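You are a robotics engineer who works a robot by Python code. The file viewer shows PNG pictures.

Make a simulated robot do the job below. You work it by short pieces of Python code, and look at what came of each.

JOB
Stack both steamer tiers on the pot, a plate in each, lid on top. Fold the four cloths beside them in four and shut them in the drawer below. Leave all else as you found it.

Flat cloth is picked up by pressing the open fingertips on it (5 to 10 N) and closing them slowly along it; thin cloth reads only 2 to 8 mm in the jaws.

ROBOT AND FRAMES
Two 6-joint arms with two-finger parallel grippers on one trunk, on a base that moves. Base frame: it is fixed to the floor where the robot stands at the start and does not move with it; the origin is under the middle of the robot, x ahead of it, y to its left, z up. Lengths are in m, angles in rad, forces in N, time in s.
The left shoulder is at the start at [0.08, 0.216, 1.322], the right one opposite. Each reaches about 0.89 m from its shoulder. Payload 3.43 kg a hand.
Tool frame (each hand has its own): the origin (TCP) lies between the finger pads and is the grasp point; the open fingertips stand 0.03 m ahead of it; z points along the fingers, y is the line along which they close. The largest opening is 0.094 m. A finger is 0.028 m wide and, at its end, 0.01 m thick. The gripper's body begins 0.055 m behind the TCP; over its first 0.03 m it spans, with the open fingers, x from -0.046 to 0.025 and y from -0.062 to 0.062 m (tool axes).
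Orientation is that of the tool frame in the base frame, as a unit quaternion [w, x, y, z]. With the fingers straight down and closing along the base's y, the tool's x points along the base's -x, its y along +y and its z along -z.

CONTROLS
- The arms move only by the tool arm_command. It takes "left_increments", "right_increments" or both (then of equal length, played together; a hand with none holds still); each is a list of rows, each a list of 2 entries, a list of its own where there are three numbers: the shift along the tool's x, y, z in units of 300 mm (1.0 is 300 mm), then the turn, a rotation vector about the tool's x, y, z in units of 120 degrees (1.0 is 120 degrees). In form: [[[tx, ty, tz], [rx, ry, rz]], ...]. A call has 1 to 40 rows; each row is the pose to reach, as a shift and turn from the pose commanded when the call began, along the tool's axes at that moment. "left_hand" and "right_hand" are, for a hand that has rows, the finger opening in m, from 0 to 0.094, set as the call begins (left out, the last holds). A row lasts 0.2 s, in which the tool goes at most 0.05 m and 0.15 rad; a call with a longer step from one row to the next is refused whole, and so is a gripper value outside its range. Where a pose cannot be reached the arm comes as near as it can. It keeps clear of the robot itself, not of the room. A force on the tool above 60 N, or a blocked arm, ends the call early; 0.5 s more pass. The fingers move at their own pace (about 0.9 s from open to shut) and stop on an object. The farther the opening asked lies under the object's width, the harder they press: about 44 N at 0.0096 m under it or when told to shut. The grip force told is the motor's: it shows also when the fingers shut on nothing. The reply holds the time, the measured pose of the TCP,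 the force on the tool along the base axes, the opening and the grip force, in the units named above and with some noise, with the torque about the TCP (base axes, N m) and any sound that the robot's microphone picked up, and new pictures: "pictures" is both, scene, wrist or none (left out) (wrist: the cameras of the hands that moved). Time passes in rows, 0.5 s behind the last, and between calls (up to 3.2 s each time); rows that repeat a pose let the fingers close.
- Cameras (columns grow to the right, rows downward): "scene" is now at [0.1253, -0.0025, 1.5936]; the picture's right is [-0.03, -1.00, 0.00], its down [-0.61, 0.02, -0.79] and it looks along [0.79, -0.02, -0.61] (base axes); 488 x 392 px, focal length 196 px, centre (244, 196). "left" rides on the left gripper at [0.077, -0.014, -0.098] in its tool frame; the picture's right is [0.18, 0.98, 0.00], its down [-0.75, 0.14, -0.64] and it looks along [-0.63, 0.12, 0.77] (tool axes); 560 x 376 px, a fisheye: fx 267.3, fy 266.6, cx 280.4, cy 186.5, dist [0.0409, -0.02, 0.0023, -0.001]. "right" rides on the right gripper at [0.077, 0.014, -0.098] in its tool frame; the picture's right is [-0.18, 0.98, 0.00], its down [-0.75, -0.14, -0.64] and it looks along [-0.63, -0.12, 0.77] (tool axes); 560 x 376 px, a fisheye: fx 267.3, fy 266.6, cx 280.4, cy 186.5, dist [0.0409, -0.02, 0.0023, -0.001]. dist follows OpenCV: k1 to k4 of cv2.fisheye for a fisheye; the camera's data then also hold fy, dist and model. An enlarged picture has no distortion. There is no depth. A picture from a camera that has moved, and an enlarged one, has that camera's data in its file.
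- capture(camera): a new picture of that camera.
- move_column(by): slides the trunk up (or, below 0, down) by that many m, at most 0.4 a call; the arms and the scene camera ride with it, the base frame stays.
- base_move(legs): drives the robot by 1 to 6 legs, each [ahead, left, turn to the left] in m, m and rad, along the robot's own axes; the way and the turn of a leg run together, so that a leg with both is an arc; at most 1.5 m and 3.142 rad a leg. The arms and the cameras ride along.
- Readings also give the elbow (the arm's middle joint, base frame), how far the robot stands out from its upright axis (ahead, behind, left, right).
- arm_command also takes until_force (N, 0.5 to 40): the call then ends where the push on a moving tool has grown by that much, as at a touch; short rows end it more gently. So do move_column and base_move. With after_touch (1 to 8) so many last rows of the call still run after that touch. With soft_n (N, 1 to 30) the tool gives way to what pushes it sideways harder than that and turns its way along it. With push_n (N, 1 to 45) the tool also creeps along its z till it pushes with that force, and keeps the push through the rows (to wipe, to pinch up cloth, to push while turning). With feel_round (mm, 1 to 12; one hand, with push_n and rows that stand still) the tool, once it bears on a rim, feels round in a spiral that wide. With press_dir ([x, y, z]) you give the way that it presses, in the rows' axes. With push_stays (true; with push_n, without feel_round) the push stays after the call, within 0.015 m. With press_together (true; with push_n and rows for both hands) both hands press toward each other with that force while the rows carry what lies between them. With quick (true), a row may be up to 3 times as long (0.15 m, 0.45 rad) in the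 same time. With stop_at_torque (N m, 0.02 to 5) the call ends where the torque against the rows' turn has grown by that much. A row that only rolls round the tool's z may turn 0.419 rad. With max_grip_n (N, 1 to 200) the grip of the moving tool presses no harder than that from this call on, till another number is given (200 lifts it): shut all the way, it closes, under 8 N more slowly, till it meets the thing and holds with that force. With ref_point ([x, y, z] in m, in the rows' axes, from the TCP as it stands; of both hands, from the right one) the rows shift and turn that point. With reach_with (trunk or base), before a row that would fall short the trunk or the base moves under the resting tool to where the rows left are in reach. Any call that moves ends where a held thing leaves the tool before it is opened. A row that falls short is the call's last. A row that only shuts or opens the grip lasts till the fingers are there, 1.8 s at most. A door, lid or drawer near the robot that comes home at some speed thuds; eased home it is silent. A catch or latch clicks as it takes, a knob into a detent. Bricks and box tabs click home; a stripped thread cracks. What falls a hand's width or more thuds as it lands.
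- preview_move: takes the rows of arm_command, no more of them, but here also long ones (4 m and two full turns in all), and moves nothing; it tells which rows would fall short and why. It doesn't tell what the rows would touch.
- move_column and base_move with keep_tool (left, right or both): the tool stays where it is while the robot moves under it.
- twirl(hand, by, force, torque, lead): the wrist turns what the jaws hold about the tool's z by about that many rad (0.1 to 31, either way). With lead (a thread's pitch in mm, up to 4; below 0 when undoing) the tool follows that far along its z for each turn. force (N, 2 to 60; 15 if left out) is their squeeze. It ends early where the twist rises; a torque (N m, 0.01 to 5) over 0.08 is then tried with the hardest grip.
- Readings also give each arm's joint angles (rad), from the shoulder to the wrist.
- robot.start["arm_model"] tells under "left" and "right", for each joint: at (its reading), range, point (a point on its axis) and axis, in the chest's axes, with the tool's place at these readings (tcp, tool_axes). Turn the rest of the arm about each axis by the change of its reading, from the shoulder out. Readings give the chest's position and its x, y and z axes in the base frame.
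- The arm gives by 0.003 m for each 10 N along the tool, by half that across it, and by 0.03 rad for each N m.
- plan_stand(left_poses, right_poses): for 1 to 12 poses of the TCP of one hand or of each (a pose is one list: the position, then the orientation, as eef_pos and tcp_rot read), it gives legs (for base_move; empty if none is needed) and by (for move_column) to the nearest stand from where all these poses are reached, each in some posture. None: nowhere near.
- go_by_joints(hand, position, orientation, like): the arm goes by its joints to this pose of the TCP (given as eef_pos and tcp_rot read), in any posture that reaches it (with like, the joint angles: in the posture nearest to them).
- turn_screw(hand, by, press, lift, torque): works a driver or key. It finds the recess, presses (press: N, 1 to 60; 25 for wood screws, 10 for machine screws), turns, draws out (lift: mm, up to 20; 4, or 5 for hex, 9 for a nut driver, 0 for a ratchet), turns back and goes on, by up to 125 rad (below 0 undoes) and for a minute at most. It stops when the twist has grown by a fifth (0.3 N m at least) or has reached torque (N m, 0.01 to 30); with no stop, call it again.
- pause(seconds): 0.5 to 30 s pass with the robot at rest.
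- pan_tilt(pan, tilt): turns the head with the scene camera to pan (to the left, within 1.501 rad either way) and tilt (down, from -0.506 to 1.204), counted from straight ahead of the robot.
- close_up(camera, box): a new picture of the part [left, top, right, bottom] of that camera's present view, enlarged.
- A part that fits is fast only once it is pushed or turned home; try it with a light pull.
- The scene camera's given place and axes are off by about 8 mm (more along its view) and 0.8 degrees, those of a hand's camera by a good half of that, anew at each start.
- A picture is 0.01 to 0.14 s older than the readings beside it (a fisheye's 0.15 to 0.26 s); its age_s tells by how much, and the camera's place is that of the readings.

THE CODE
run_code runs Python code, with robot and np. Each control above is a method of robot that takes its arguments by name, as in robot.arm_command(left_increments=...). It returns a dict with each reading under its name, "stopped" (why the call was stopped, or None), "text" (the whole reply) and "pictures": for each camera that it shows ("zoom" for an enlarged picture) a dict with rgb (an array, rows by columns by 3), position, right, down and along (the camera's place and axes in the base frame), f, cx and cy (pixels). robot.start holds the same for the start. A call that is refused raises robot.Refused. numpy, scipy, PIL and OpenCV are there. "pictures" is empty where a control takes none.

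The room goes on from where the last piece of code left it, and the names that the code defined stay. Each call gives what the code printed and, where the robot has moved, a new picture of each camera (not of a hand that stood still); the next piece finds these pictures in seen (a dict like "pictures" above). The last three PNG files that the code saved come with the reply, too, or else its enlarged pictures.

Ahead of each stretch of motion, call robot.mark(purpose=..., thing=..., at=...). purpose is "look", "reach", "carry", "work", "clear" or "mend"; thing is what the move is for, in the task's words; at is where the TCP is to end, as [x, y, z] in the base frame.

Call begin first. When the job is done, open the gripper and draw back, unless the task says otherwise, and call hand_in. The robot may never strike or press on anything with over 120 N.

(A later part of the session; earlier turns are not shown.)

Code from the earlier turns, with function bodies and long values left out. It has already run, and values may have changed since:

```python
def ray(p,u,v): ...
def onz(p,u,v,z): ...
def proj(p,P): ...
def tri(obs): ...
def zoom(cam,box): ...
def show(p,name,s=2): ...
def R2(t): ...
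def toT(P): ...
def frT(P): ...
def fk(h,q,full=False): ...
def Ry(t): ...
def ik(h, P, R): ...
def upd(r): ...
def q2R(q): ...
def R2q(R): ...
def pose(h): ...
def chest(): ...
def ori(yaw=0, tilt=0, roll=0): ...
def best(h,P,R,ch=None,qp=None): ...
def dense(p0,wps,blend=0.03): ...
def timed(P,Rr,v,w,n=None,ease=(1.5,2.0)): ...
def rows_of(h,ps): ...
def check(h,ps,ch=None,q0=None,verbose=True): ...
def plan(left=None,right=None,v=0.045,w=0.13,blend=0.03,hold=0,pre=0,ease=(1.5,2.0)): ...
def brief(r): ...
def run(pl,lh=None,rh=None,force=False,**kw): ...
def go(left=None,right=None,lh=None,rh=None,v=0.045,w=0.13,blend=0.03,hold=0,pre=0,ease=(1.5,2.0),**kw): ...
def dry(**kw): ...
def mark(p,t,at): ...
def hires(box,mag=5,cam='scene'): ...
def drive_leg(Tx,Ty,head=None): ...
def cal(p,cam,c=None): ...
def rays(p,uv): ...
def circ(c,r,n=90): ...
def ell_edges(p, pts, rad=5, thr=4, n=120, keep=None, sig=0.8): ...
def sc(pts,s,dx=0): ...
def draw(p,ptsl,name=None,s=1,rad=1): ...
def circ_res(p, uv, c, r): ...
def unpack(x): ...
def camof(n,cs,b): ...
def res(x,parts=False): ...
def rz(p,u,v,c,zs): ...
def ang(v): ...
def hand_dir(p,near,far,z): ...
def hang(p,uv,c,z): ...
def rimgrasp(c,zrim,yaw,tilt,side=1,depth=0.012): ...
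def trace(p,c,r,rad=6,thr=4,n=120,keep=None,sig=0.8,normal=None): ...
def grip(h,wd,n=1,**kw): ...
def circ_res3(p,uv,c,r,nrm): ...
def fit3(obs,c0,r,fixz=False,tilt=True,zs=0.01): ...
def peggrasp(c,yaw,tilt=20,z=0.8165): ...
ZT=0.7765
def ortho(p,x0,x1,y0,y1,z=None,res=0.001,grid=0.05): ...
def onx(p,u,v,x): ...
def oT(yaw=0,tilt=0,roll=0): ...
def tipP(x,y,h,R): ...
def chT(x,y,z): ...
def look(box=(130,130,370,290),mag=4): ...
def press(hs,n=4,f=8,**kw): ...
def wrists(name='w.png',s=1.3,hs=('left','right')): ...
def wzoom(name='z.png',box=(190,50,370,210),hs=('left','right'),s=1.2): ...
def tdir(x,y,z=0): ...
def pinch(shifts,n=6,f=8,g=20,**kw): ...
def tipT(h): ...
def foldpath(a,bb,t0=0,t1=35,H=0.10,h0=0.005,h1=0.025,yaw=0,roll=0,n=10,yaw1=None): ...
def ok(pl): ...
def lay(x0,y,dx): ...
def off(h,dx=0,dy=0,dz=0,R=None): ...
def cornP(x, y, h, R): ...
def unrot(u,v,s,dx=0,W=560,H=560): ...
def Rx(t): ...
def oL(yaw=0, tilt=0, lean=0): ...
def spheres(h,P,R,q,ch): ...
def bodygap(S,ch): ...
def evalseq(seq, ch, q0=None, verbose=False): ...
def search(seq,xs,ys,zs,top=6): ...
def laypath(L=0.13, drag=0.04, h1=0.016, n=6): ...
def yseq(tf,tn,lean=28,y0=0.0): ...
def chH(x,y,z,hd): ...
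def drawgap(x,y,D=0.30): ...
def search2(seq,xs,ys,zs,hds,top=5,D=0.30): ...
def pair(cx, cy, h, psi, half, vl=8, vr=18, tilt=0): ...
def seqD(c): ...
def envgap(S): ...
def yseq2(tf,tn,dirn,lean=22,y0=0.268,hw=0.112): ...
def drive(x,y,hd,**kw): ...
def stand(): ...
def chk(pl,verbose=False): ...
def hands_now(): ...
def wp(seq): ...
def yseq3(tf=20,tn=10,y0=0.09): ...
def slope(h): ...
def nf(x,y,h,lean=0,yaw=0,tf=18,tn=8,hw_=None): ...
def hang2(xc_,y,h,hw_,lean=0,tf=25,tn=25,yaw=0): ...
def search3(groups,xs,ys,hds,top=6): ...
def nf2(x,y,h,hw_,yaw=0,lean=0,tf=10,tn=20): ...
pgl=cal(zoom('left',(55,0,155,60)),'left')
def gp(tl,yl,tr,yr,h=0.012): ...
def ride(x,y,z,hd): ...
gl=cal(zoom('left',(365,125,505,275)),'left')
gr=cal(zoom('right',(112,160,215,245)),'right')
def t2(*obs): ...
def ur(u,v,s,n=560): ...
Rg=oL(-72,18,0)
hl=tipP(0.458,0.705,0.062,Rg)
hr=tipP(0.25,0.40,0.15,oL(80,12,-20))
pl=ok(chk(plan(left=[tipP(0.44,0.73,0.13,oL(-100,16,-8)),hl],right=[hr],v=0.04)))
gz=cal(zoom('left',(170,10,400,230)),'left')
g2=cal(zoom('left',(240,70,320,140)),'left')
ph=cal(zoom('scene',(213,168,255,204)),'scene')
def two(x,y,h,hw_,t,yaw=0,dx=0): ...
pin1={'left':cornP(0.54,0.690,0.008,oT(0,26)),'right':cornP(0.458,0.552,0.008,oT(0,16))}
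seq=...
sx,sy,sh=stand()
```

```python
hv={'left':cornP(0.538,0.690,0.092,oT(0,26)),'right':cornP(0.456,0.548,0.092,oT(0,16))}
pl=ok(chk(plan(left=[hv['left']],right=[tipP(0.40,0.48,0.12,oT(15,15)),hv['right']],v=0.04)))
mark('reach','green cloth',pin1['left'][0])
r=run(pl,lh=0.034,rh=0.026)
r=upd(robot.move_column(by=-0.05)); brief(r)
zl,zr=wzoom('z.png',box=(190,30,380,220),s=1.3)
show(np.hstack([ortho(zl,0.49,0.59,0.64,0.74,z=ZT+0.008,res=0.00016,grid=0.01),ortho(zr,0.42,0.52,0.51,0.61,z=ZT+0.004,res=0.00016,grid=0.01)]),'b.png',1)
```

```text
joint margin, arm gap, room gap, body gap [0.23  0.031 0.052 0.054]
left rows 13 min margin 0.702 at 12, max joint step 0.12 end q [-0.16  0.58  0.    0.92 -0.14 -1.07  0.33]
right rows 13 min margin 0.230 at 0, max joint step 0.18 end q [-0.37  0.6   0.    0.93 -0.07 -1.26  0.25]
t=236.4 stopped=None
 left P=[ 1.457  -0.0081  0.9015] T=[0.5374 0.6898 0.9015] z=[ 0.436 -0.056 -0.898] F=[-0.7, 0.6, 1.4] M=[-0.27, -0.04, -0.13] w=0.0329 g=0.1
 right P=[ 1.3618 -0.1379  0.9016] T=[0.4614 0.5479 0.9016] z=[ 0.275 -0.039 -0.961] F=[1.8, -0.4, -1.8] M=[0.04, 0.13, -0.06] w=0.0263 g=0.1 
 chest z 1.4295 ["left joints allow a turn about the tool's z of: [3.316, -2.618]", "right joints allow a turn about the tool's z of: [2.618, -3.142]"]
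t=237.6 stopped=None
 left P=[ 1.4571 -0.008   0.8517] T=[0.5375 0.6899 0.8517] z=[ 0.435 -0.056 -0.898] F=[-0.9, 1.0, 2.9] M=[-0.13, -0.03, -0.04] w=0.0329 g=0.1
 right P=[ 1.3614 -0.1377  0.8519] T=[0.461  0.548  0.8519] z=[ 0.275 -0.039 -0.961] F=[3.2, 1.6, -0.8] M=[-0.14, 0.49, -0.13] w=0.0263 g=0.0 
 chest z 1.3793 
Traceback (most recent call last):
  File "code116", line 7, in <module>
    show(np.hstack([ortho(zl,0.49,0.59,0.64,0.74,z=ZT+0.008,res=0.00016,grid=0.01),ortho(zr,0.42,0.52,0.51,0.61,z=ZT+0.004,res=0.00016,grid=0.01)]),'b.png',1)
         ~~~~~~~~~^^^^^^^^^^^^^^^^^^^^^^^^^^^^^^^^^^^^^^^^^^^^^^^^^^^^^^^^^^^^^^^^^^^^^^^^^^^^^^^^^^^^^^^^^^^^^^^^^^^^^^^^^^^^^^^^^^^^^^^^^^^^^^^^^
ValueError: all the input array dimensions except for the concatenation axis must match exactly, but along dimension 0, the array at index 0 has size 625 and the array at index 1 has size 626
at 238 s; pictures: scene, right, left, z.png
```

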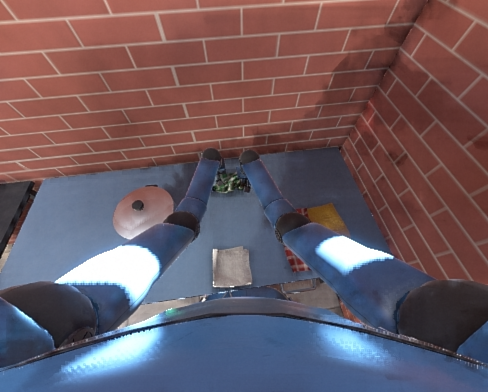

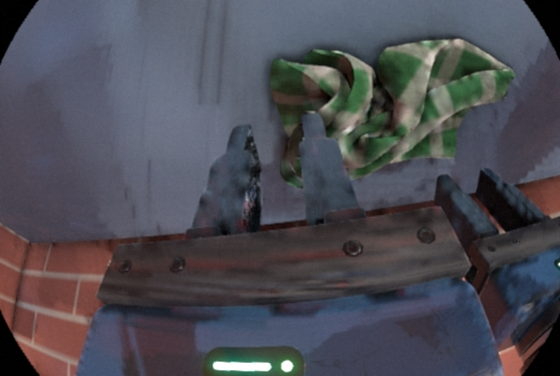

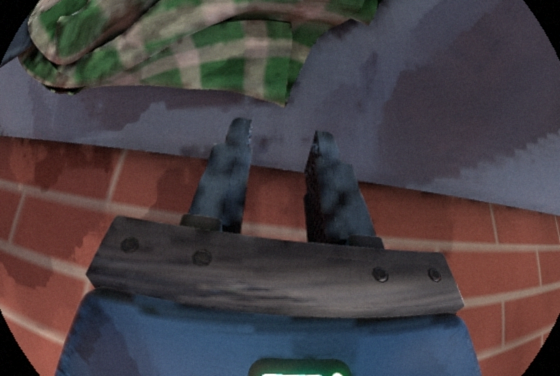

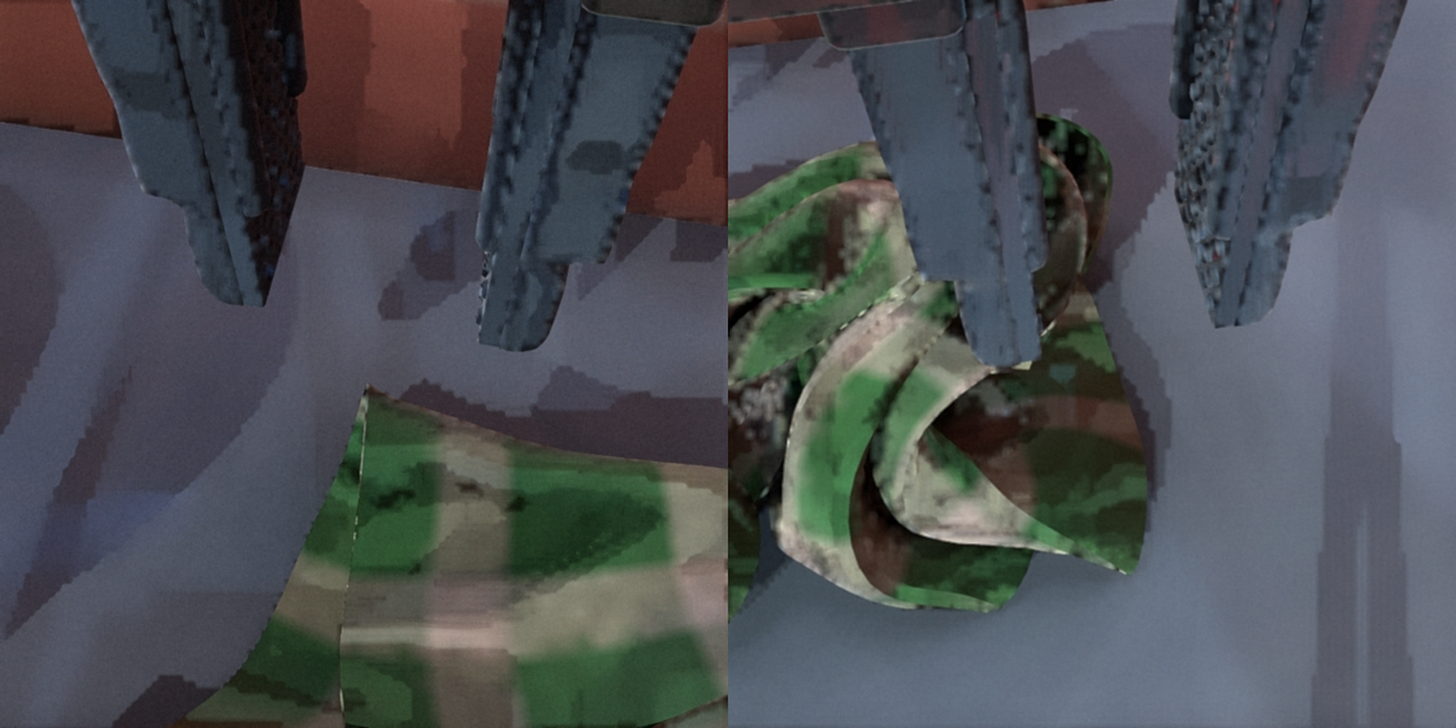

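```python
def hs_(*ims):
    n=min(i.shape[0] for i in ims); return np.hstack([i[:n] for i in ims])
show(hs_(ortho(zl,0.49,0.59,0.64,0.74,z=ZT+0.008,res=0.00016,grid=0.01),ortho(zr,0.42,0.52,0.51,0.61,z=ZT+0.003,res=0.00016,grid=0.01)),'b.png',1.15)
z3=cal(zoom('right',(255,40,355,140)),'right'); show(np.rot90(z3['rgb'],2),'z.png',1.7)
print(slope('left'),slope('right'))
```

```text
0.005776041921788523 -0.000439733960953613
at 238 s; pictures: b.png, z.png
```

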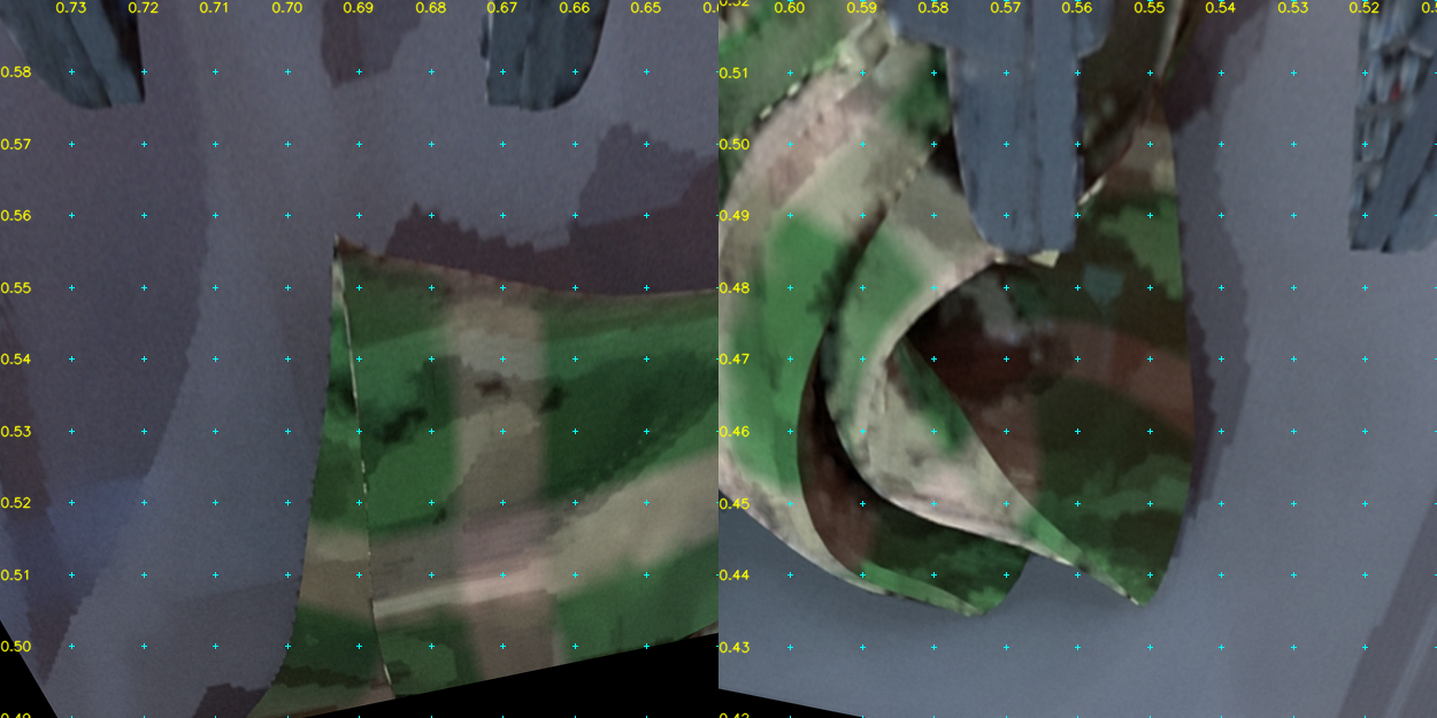

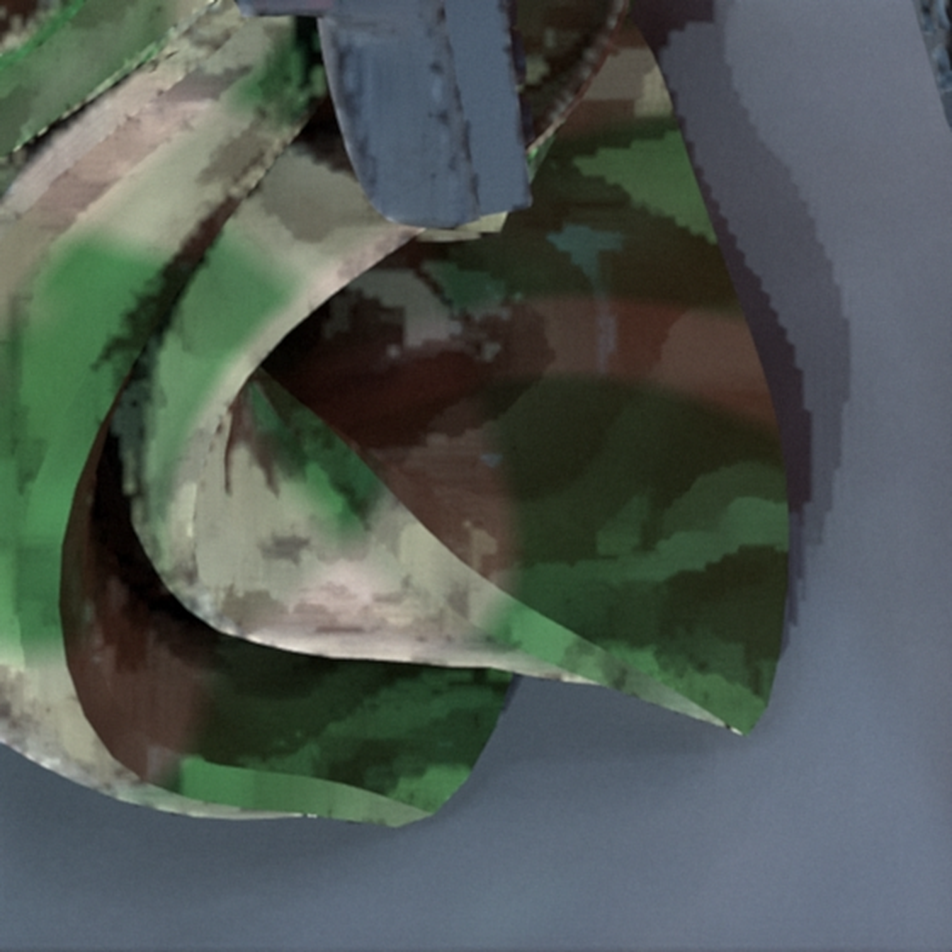

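```python
t2((gr,*ur(815,748,1.8),1),(z3,*ur(748,735,1.7),1))
t2((gr,*ur(650,742,1.8),1),(z3,*ur(400,826,1.7),1))
t2((gr,*ur(745,515,1.8),1),(z3,*ur(500,232,1.7),1))
t2((pgl,497,246,1.3),(z3,*ur(500,232,1.7),1))
t2((pgl,611,406,1.3),(z3,*ur(748,735,1.7),1))
t2((pgl,560,414,1.3),(z3,*ur(400,826,1.7),1))
print(toT(z3['position']))
for t in (8,12,16): print(t,np.round(evalseq([{'left':cornP(0.464,0.707,0.012,oT(0,t)),'right':cornP(0.442,0.551,0.008,oT(0,t))}],chest()),3))
```

```text
[0.4355 0.5494 0.0058] [0.0022 0.0022]
[0.4336 0.5726 0.0062] [0.0024 0.0024]
[0.4623 0.5618 0.0296] [0.0021 0.0021]
[0.4723 0.5636 0.0266] [0.0074 0.0074]
[0.4423 0.5509 0.0049] [0.0069 0.0069]
[0.4418 0.5753 0.0033] [0.0069 0.0069]
[0.3568 0.561  0.926 ]
8 [0.363 0.029 0.037 0.067]
12 [0.527 0.029 0.035 0.06 ]
16 [0.643 0.029 0.034 0.055]
at 238 s; pictures: none, as the robot has not moved
```

```python
RL=oT(0,10); RR=oT(0,9)
Lq=[cornP(0.466,0.707,0.040,RL),cornP(0.462,0.707,0.013,RL)]
Rq=[cornP(0.430,0.550,0.036,RR),cornP(0.430,0.550,0.018,RR),cornP(0.436,0.550,0.010,RR)]
pl=ok(chk(plan(left=Lq,right=Rq,v=0.02,blend=0.008,ease=(1.5,2.5))))
mark('reach','green cloth',Lq[-1][0])
r=run(pl,lh=0.042,rh=0.026)
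print(slope('left'),slope('right'))
zl,zr=wzoom('z.png',box=(200,40,370,210),s=1.3)
```

```text
joint margin, arm gap, room gap, body gap [0.493 0.03  0.036 0.057]
left rows 7 min margin 0.617 at 3, max joint step 0.10 end q [-0.13  0.52  0.    0.98 -0.05 -1.33  0.27]
right rows 7 min margin 0.493 at 6, max joint step 0.06 end q [-0.37  0.67  0.    0.71 -0.04 -1.23  0.25]
t=240.0 stopped=None
 left P=[1.3929 0.0171 0.8222] T=[0.4704 0.7057 0.8222] z=[ 0.172 -0.03  -0.985] F=[-0.9, 0.3, 0.4] M=[-0.13, -0.16, -0.06] w=0.0419 g=0.1
 right P=[ 1.3454 -0.1337  0.8182] T=[0.4446 0.5497 0.8182] z=[ 0.152 -0.021 -0.988] F=[2.5, -0.3, -0.5] M=[0.22, 0.33, 0.09] w=0.0263 g=0.2 
 chest z 1.3793 ["left joints allow a turn about the tool's z of: [3.142, -2.618]", "right joints allow a turn about the tool's z of: [2.618, -3.142]"]
-0.005883370133550298 0.0006755001299038714
at 240 s; pictures: scene, right, left, z.png
```

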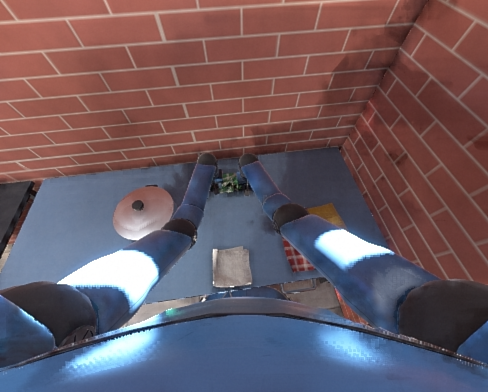

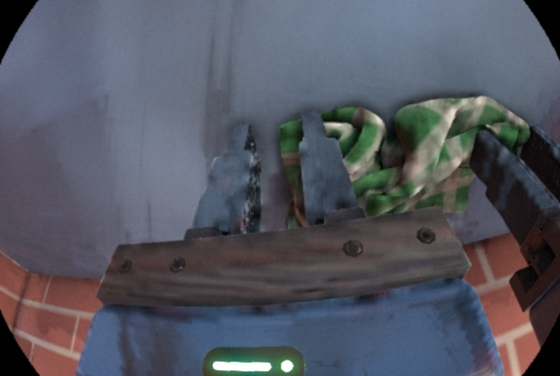

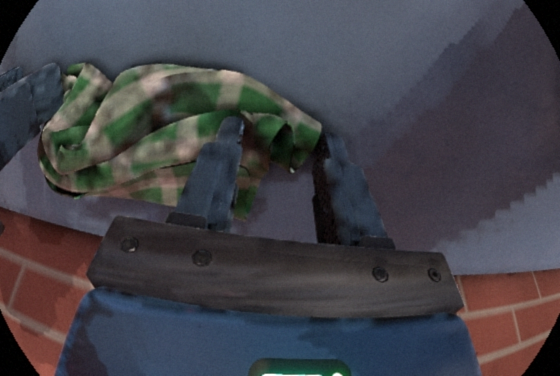

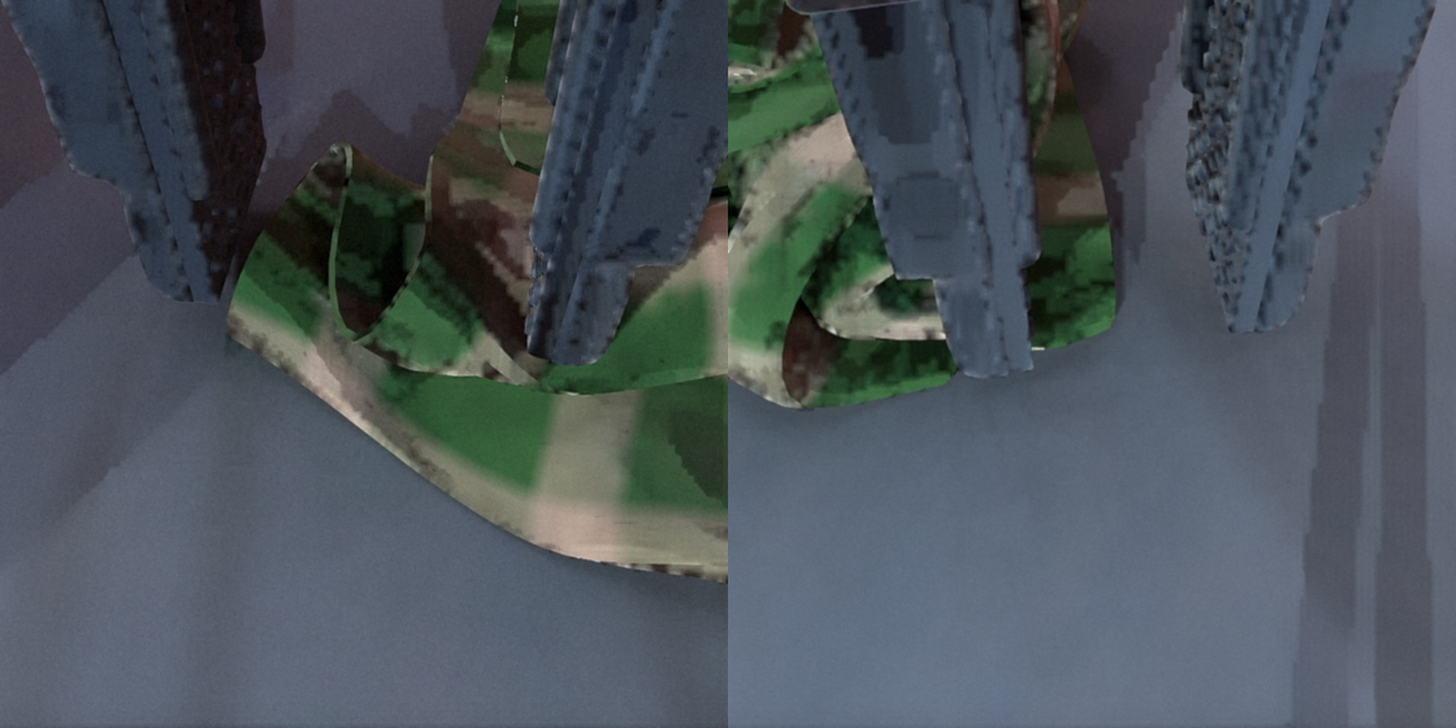

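```python
mark('work','green cloth',Lq[-1][0])
r=press(['left','right'],5,8)
print(slope('left'),slope('right'))
r=pinch({'left':(0,0),'right':(0,0)},f=9)
zl,zr=wzoom('z.png',box=(200,40,370,210),s=1.3)
```

```text
t=241.2 stopped=None
 left P=[1.3943 0.0168 0.8152] T=[0.4718 0.7056 0.8152] z=[ 0.173 -0.032 -0.984] F=[-1.0, 0.7, 7.1] M=[0.03, 0.1, -0.14] w=0.0419 g=0.0
 right P=[ 1.3477 -0.1338  0.8125] T=[0.4469 0.55   0.8125] z=[ 0.157 -0.017 -0.987] F=[0.1, -1.5, 8.0] M=[0.39, 0.15, 0.08] w=0.0263 g=0.0 
 chest z 1.3795 ["left joints allow a turn about the tool's z of: [3.142, -2.618]", "right joints allow a turn about the tool's z of: [2.618, -3.142]"]
-0.007731044400539257 0.004785215885314993
t=245.0 stopped=None
 left P=[1.3954 0.0175 0.8153] T=[0.4728 0.7065 0.8153] z=[ 0.173 -0.032 -0.984] F=[-0.9, 1.7, 8.5] M=[-0.15, -0.12, -0.22] w=0.0040 g=23.0
 right P=[ 1.3487 -0.1329  0.8127] T=[0.4478 0.551  0.8127] z=[ 0.153 -0.021 -0.988] F=[1.5, -0.5, 9.6] M=[0.23, 0.32, -0.01] w=0.0020 g=20.2 
 chest z 1.3794 ["left joints allow a turn about the tool's z of: [3.142, -2.618]", "right joints allow a turn about the tool's z of: [2.618, -3.142]"]
at 245 s; pictures: scene, right, left, z.png
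```

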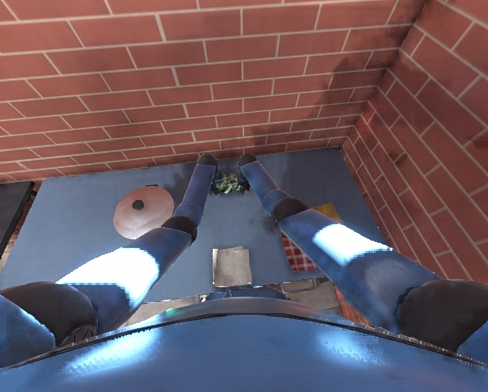

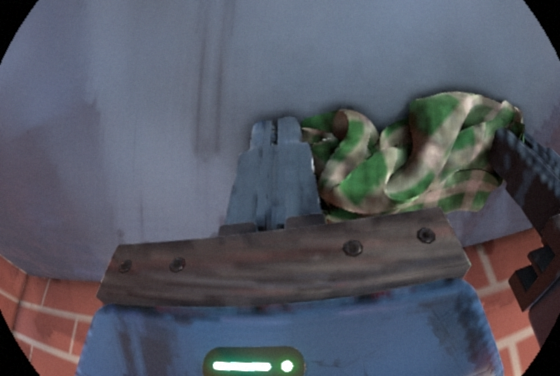

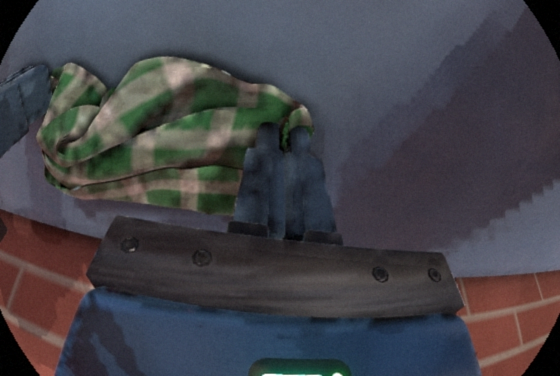

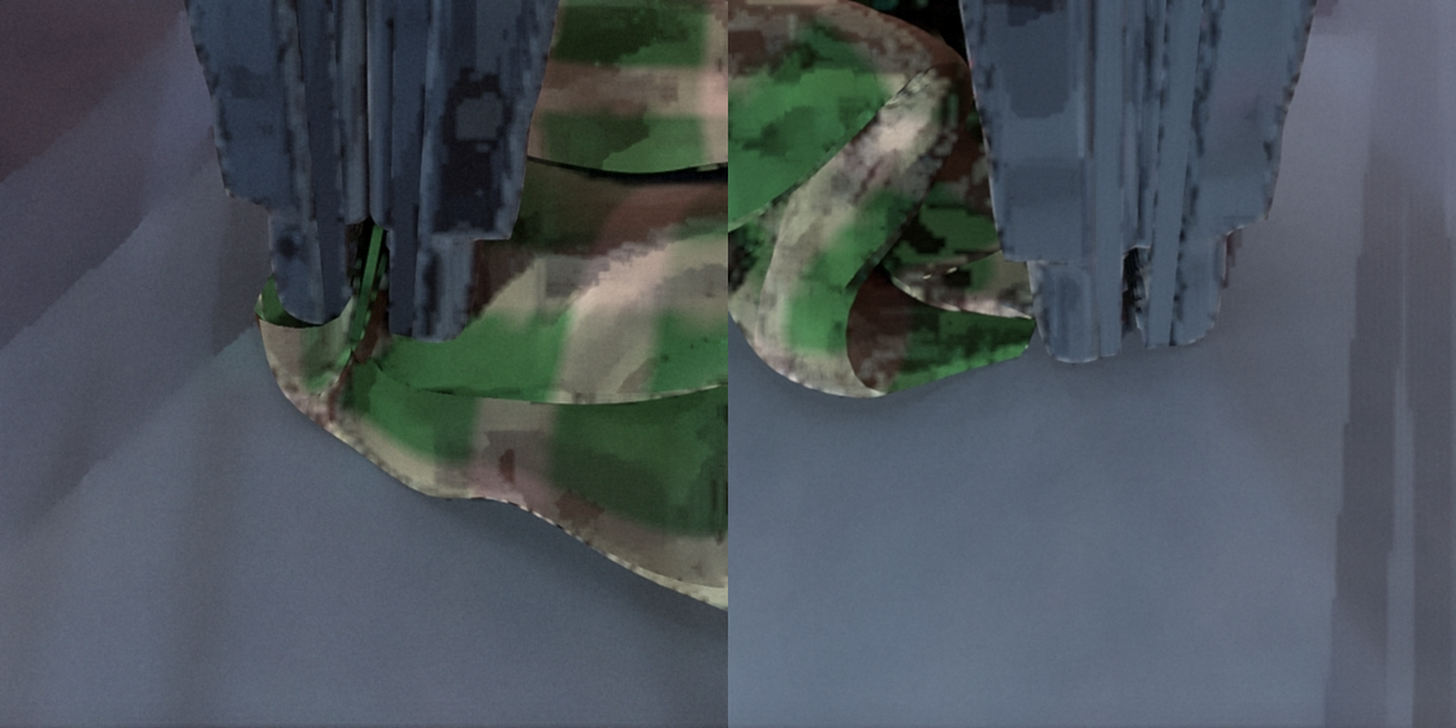

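```python
seq=[{'left':tipP(0.47,0.708,0.07,oT(0,13)),'right':tipP(0.45,0.54,0.07,oT(0,12))},two(0.43,0.60,0.15,0.105,20,dx=0.005),two(0.38,0.57,0.21,0.117,28)]
pl=ok(chk(plan(**wp(seq),v=0.03,blend=0.03,hold=2)))
mark('work','green cloth',seq[-1]['left'][0])
r=run(pl,lh=0,rh=0,max_grip_n=200)
ph=cal(zoom('scene',(195,150,295,235)),'scene'); show(ph,'a.png',2); wl,wr=wrists()
```

```text
joint margin, arm gap, room gap, body gap [0.233 0.031 0.036 0.047]
left rows 12 min margin 0.233 at 9, max joint step 0.15 end q [-0.3   0.19  0.    2.03 -0.2  -1.77  0.34]
right rows 12 min margin 0.290 at 9, max joint step 0.20 end q [-0.22  0.25  0.    1.95 -0.04 -1.72  0.07]
t=248.6 stopped=None
 left P=[1.2869 0.012  1.0072] T=[0.3662 0.6858 1.0072] z=[ 0.459 -0.06  -0.886] F=[-0.1, 0.8, 0.4] M=[-0.28, -0.05, -0.13] w=0.0036 g=43.9
 right P=[ 1.2533 -0.219   1.007 ] T=[0.3654 0.4523 1.007 ] z=[ 0.462 -0.068 -0.884] F=[2.7, 1.3, 1.1] M=[-0.04, 0.45, -0.16] w=0.0020 g=19.7 
 chest z 1.3793 ["left joints allow a turn about the tool's z of: [3.316, -2.618]", "right joints allow a turn about the tool's z of: [2.793, -2.967]"]
at 249 s; pictures: scene, right, left, a.png, w.png
```

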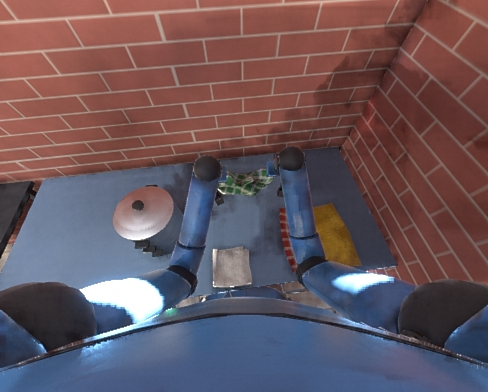

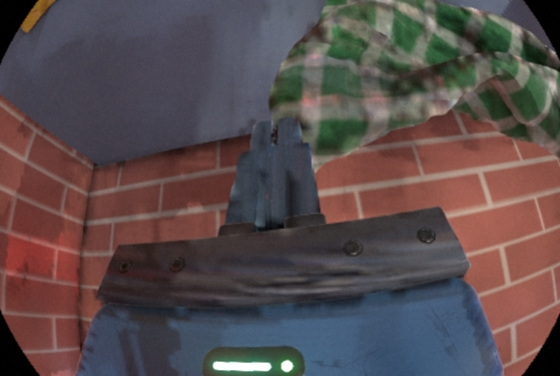

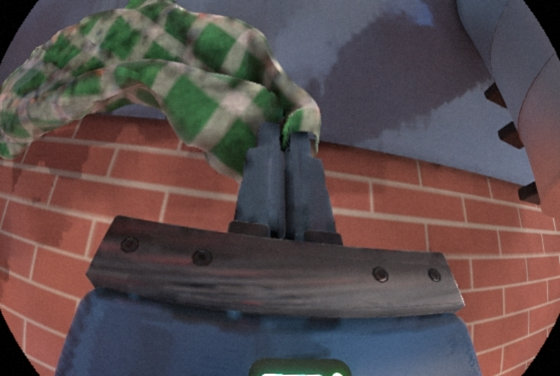

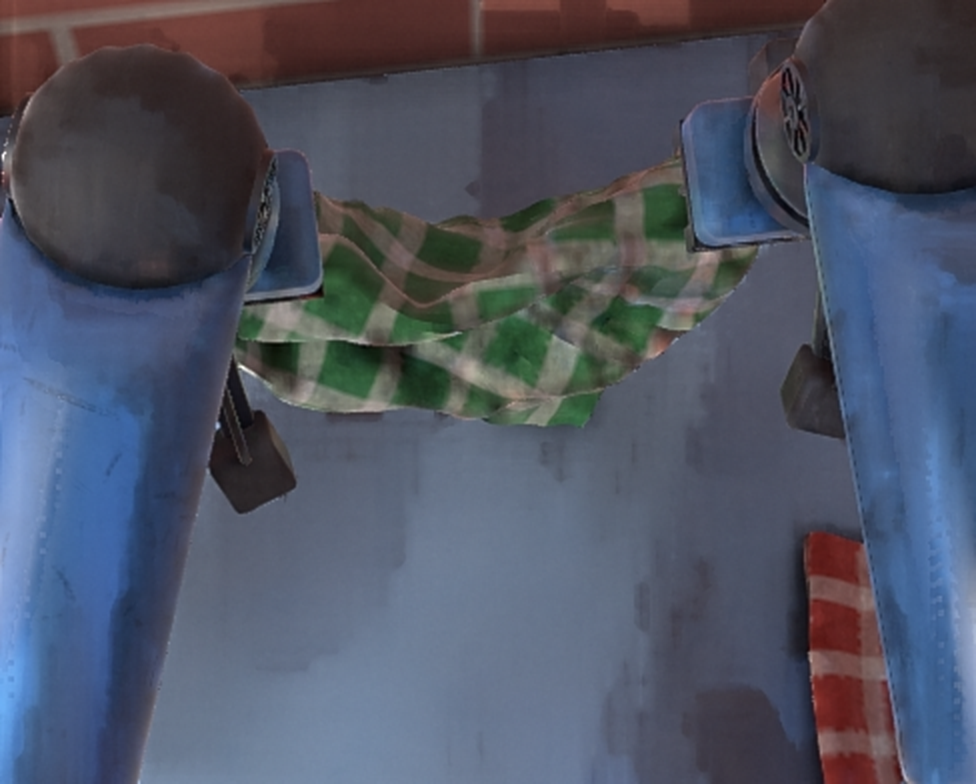

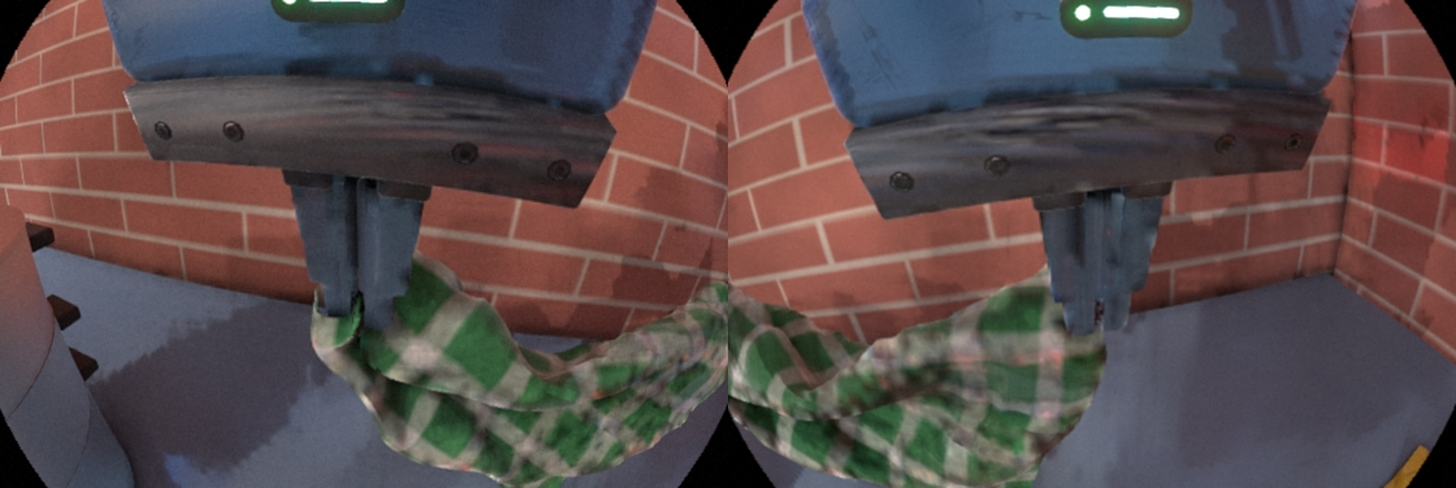

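```python
seq=[two(0.375,0.57,0.215,0.13,28)]
pl=ok(chk(plan(**wp(seq),v=0.006,hold=2)))
r=run(pl,max_grip_n=200,lh=0,rh=0)
ph=cal(zoom('scene',(195,150,295,235)),'scene'); show(ph,'a.png',2)
zl=zoom('left',(0,0,340,220)); zr=zoom('right',(220,0,560,220)); show(hs_(np.rot90(zl['rgb'],2),np.rot90(zr['rgb'],2)),'z.png',1.3)
```

```text
joint margin, arm gap, room gap, body gap [0.21  0.106 0.094 0.046]
left rows 7 min margin 0.210 at 4, max joint step 0.02 end q [-0.27  0.17  0.    2.08 -0.19 -1.8   0.32]
right rows 7 min margin 0.266 at 4, max joint step 0.01 end q [-0.19  0.24  0.    1.99 -0.03 -1.74  0.05]
t=250.8 stopped=None
 left P=[1.2831 0.0275 1.0178] T=[0.3602 0.7006 1.0178] z=[ 0.468 -0.063 -0.881] F=[-0.1, -1.9, -0.9] M=[0.19, -0.02, 0.15] w=0.0036 g=44.2
 right P=[ 1.2476 -0.2308  1.0181] T=[0.3614 0.4398 1.0181] z=[ 0.462 -0.068 -0.884] F=[3.2, -0.1, 1.4] M=[0.16, 0.57, -0.14] w=0.0020 g=19.2 
 chest z 1.3793 ["left joints allow a turn about the tool's z of: [3.316, -2.618]", "right joints allow a turn about the tool's z of: [2.967, -2.967]"]
at 252 s; pictures: scene, right, left, a.png, z.png
```

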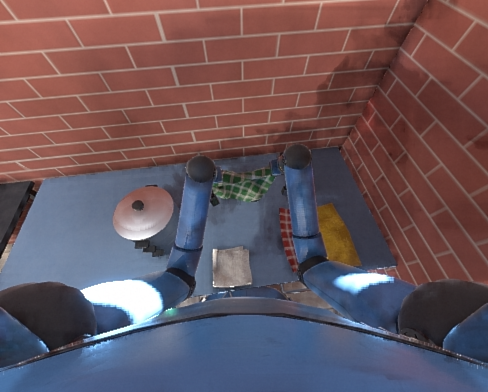

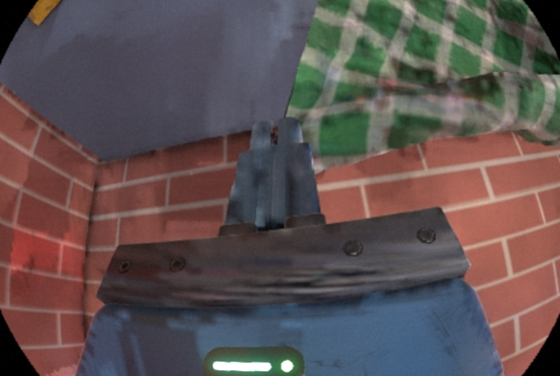

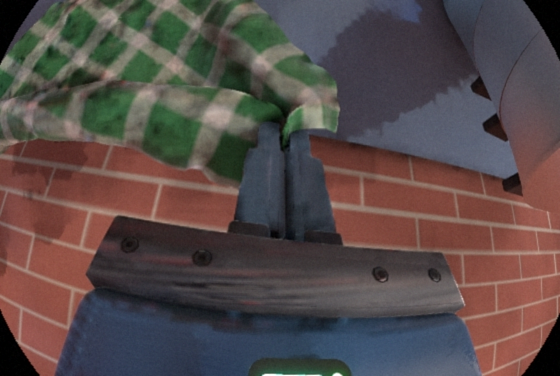

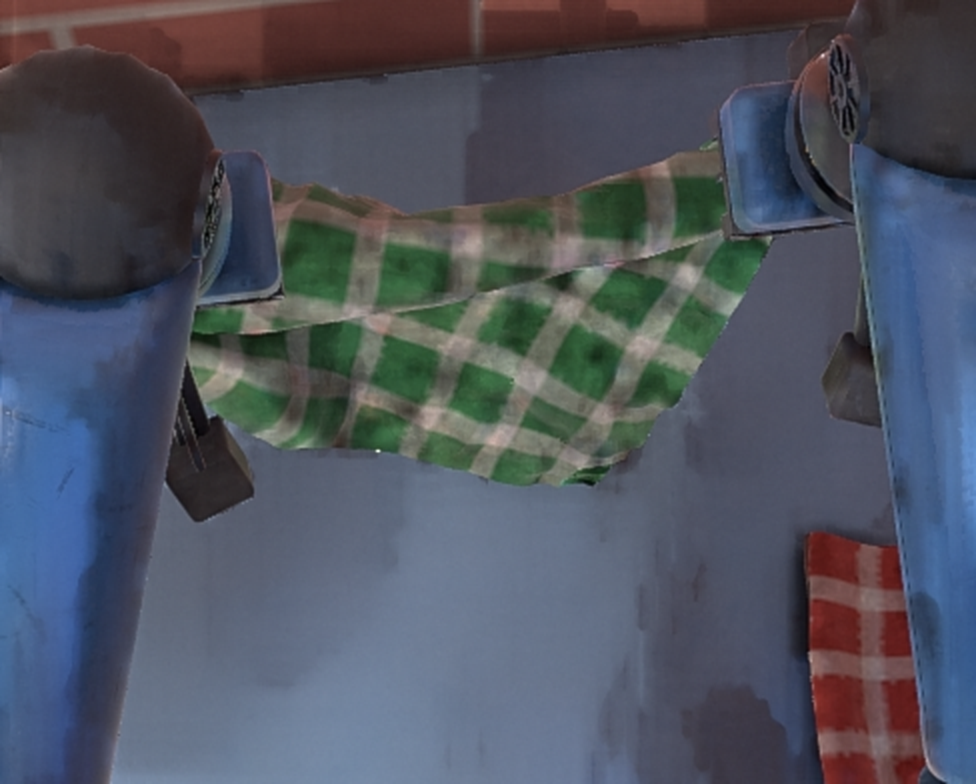

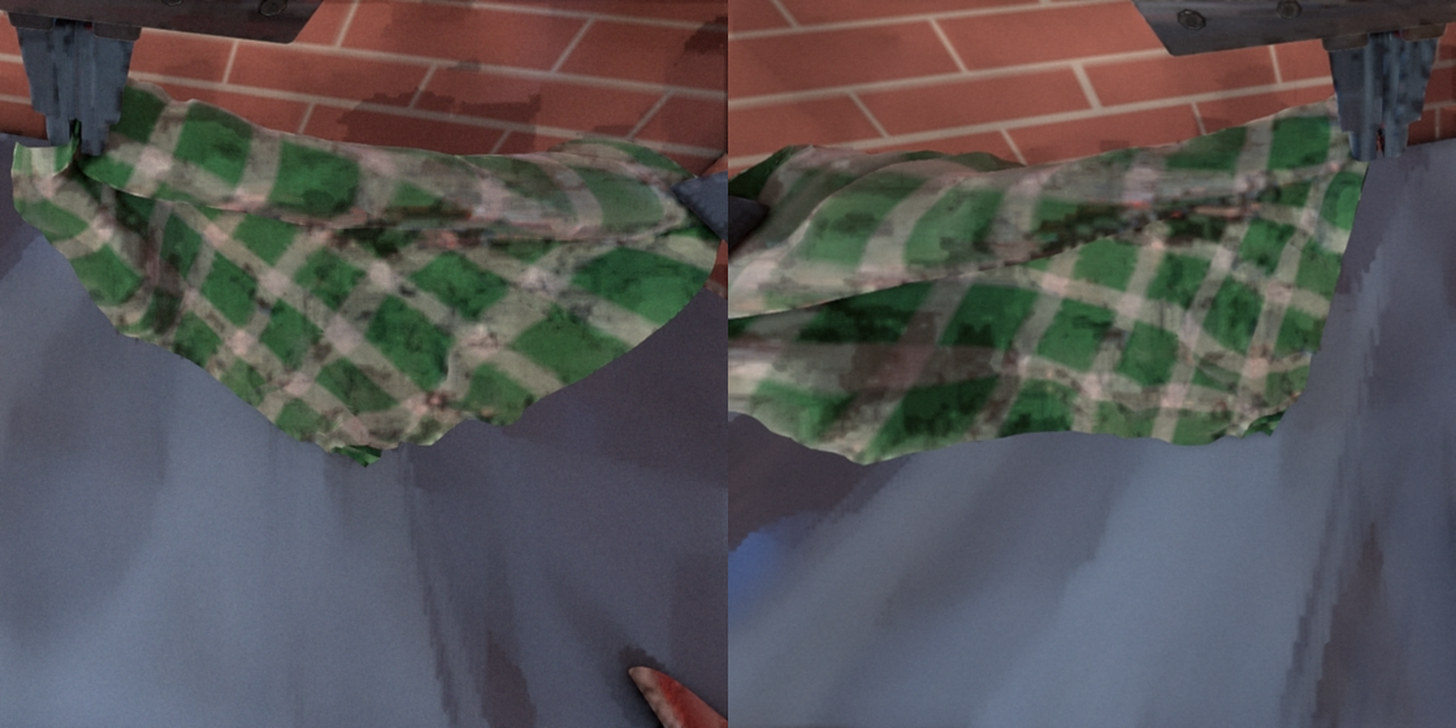

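```python
seq=[two(0.35,0.57,0.175,0.1295,26),two(0.375,0.57,0.125,0.1295,24),two(0.44,0.57,0.075,0.1295,22),two(0.52,0.57,0.04,0.1295,22)]
pl=ok(chk(plan(**wp(seq),v=0.028,blend=0.03,hold=1)))
mark('work','green cloth',seq[-1]['left'][0])
r=run(pl)
p=look(box=(170,140,330,260)); show(ortho(p,0.2,0.62,0.35,0.8,res=0.0005),'a.png',1)
wl,wr=wrists()
```

```text
joint margin, arm gap, room gap, body gap [0.224 0.129 0.04  0.047]
left rows 13 min margin 0.224 at 0, max joint step 0.14 end q [-0.15  0.51  0.    1.03 -0.11 -1.18  0.3 ]
right rows 13 min margin 0.275 at 0, max joint step 0.18 end q [-0.17  0.67  0.    0.76 -0.02 -1.05  0.05]
t=254.6 stopped=None
 left P=[1.43   0.0043 0.8453] T=[0.5089 0.6983 0.8453] z=[ 0.378 -0.054 -0.924] F=[-0.2, 1.0, 1.1] M=[-0.3, 0.11, -0.07] w=0.0036 g=43.7
 right P=[ 1.3931 -0.2495  0.8451] T=[0.5081 0.4418 0.8451] z=[ 0.372 -0.052 -0.927] F=[1.4, 0.2, 1.1] M=[0.03, 0.19, -0.1] w=0.0020 g=19.5 
 chest z 1.3793 ["left joints allow a turn about the tool's z of: [3.316, -2.618]", "right joints allow a turn about the tool's z of: [2.967, -2.967]"]
at 255 s; pictures: scene, right, left, a.png, w.png
```

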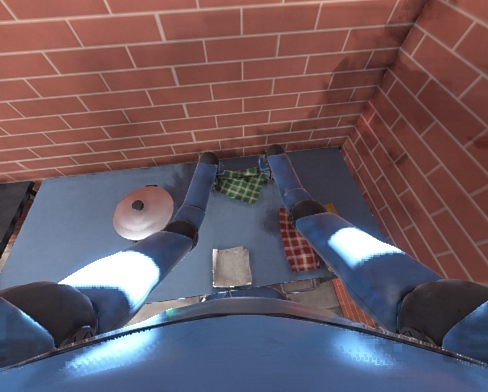

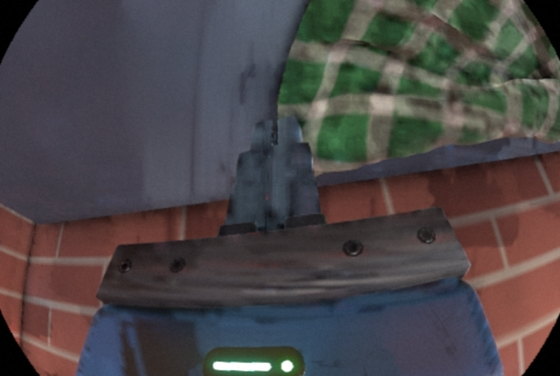

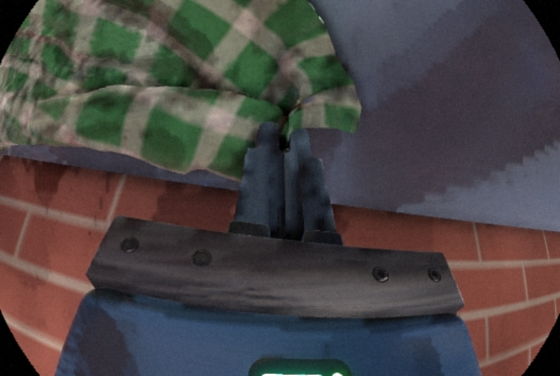

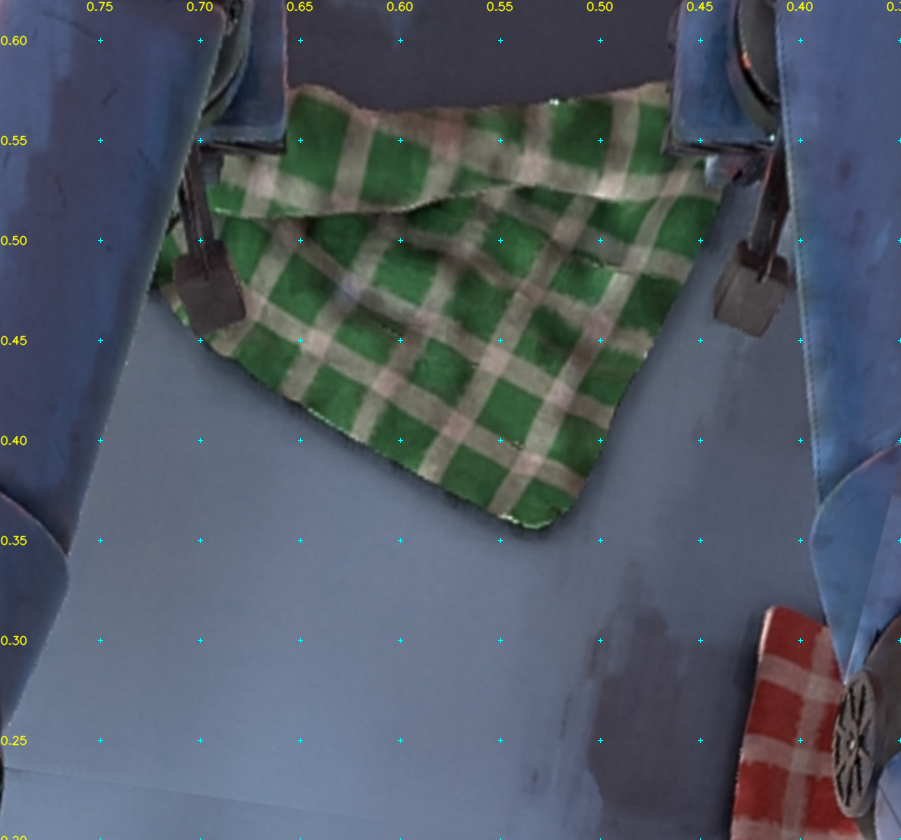

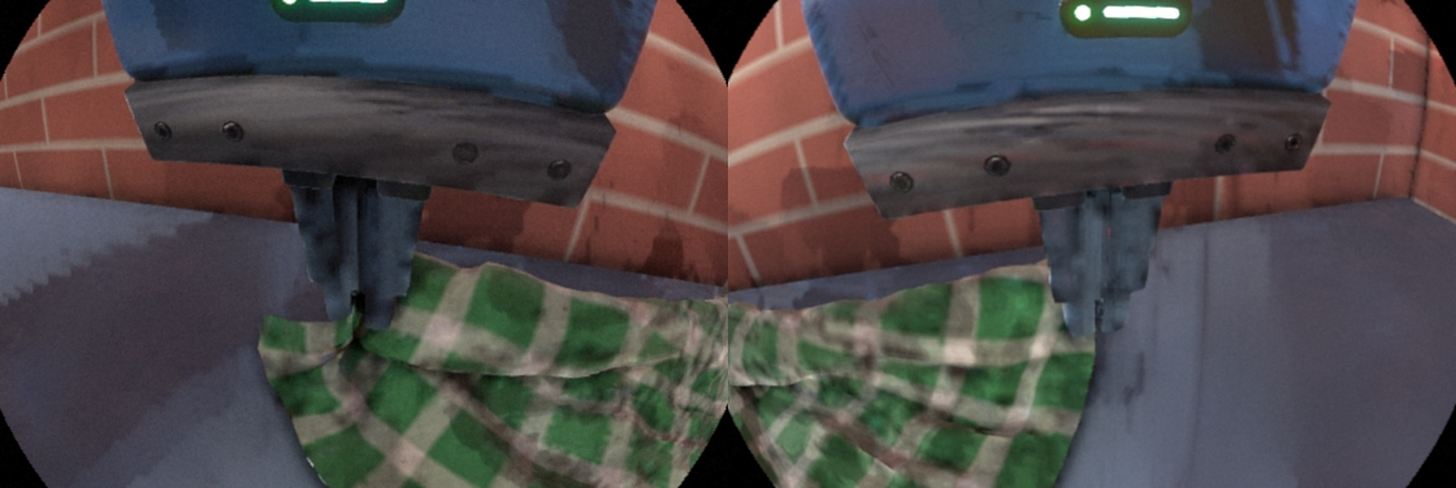

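```python
for tl in (-8,-14,-20):
    print(tl,np.round(evalseq([{'left':cornP(0.50,0.735,0.007,oT(-123,tl)),'right':cornP(0.37,0.53,0.007,oT(57,12))}],chest()),3))
Lq=[off('left',0,0,0.035),tipP(0.505,0.72,0.10,oT(-50,5)),tipP(0.485,0.725,0.085,oT(-123,-14))]
Rq=[off('right',0,0,0.035),tipP(0.45,0.48,0.095,oT(25,16)),tipP(0.365,0.525,0.07,oT(57,12))]
pl=ok(chk(plan(left=Lq,right=Rq,v=0.035,blend=0.02,pre=3)))
mark('reach','green cloth',Lq[-1][0])
r=run(pl,lh=0.03,rh=0.03)
p=look(box=(170,140,330,260)); show(ortho(p,0.28,0.62,0.38,0.8,res=0.0005),'a.png',1)
zl,zr=wzoom('z.png',box=(170,10,400,230),s=1.3)
```

```text
-8 [0.217 0.144 0.061 0.051]
-14 [0.327 0.13  0.06  0.051]
-20 [0.373 0.106 0.064 0.051]
joint margin, arm gap, room gap, body gap [0.37  0.12  0.038 0.051]
left rows 23 min margin 0.391 at 16, max joint step 0.15 end q [-0.18  0.6   0.    1.06 -0.24 -1.59 -1.85]
right rows 23 min margin 0.370 at 22, max joint step 0.08 end q [-0.27  0.34  0.    1.44  0.16 -1.64 -0.83]
t=260.0 stopped=None
 left P=[1.4057 0.0288 0.8904] T=[0.4814 0.7191 0.8904] z=[ 0.157  0.178 -0.971] F=[-0.8, 0.3, 0.0] M=[-0.05, -0.06, 0.04] w=0.0296 g=0.0
 right P=[ 1.259  -0.1525  0.8753] T=[0.3617 0.519  0.8753] z=[ 0.14   0.158 -0.978] F=[1.5, 0.2, -0.8] M=[0.14, 0.1, 0.18] w=0.0299 g=0.0 
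 chest z 1.3793 ["left joints allow a turn about the tool's z of: [1.047, -4.712]", "right joints allow a turn about the tool's z of: [3.84, -2.094]"]
at 260 s; pictures: scene, right, left, a.png, z.png
```

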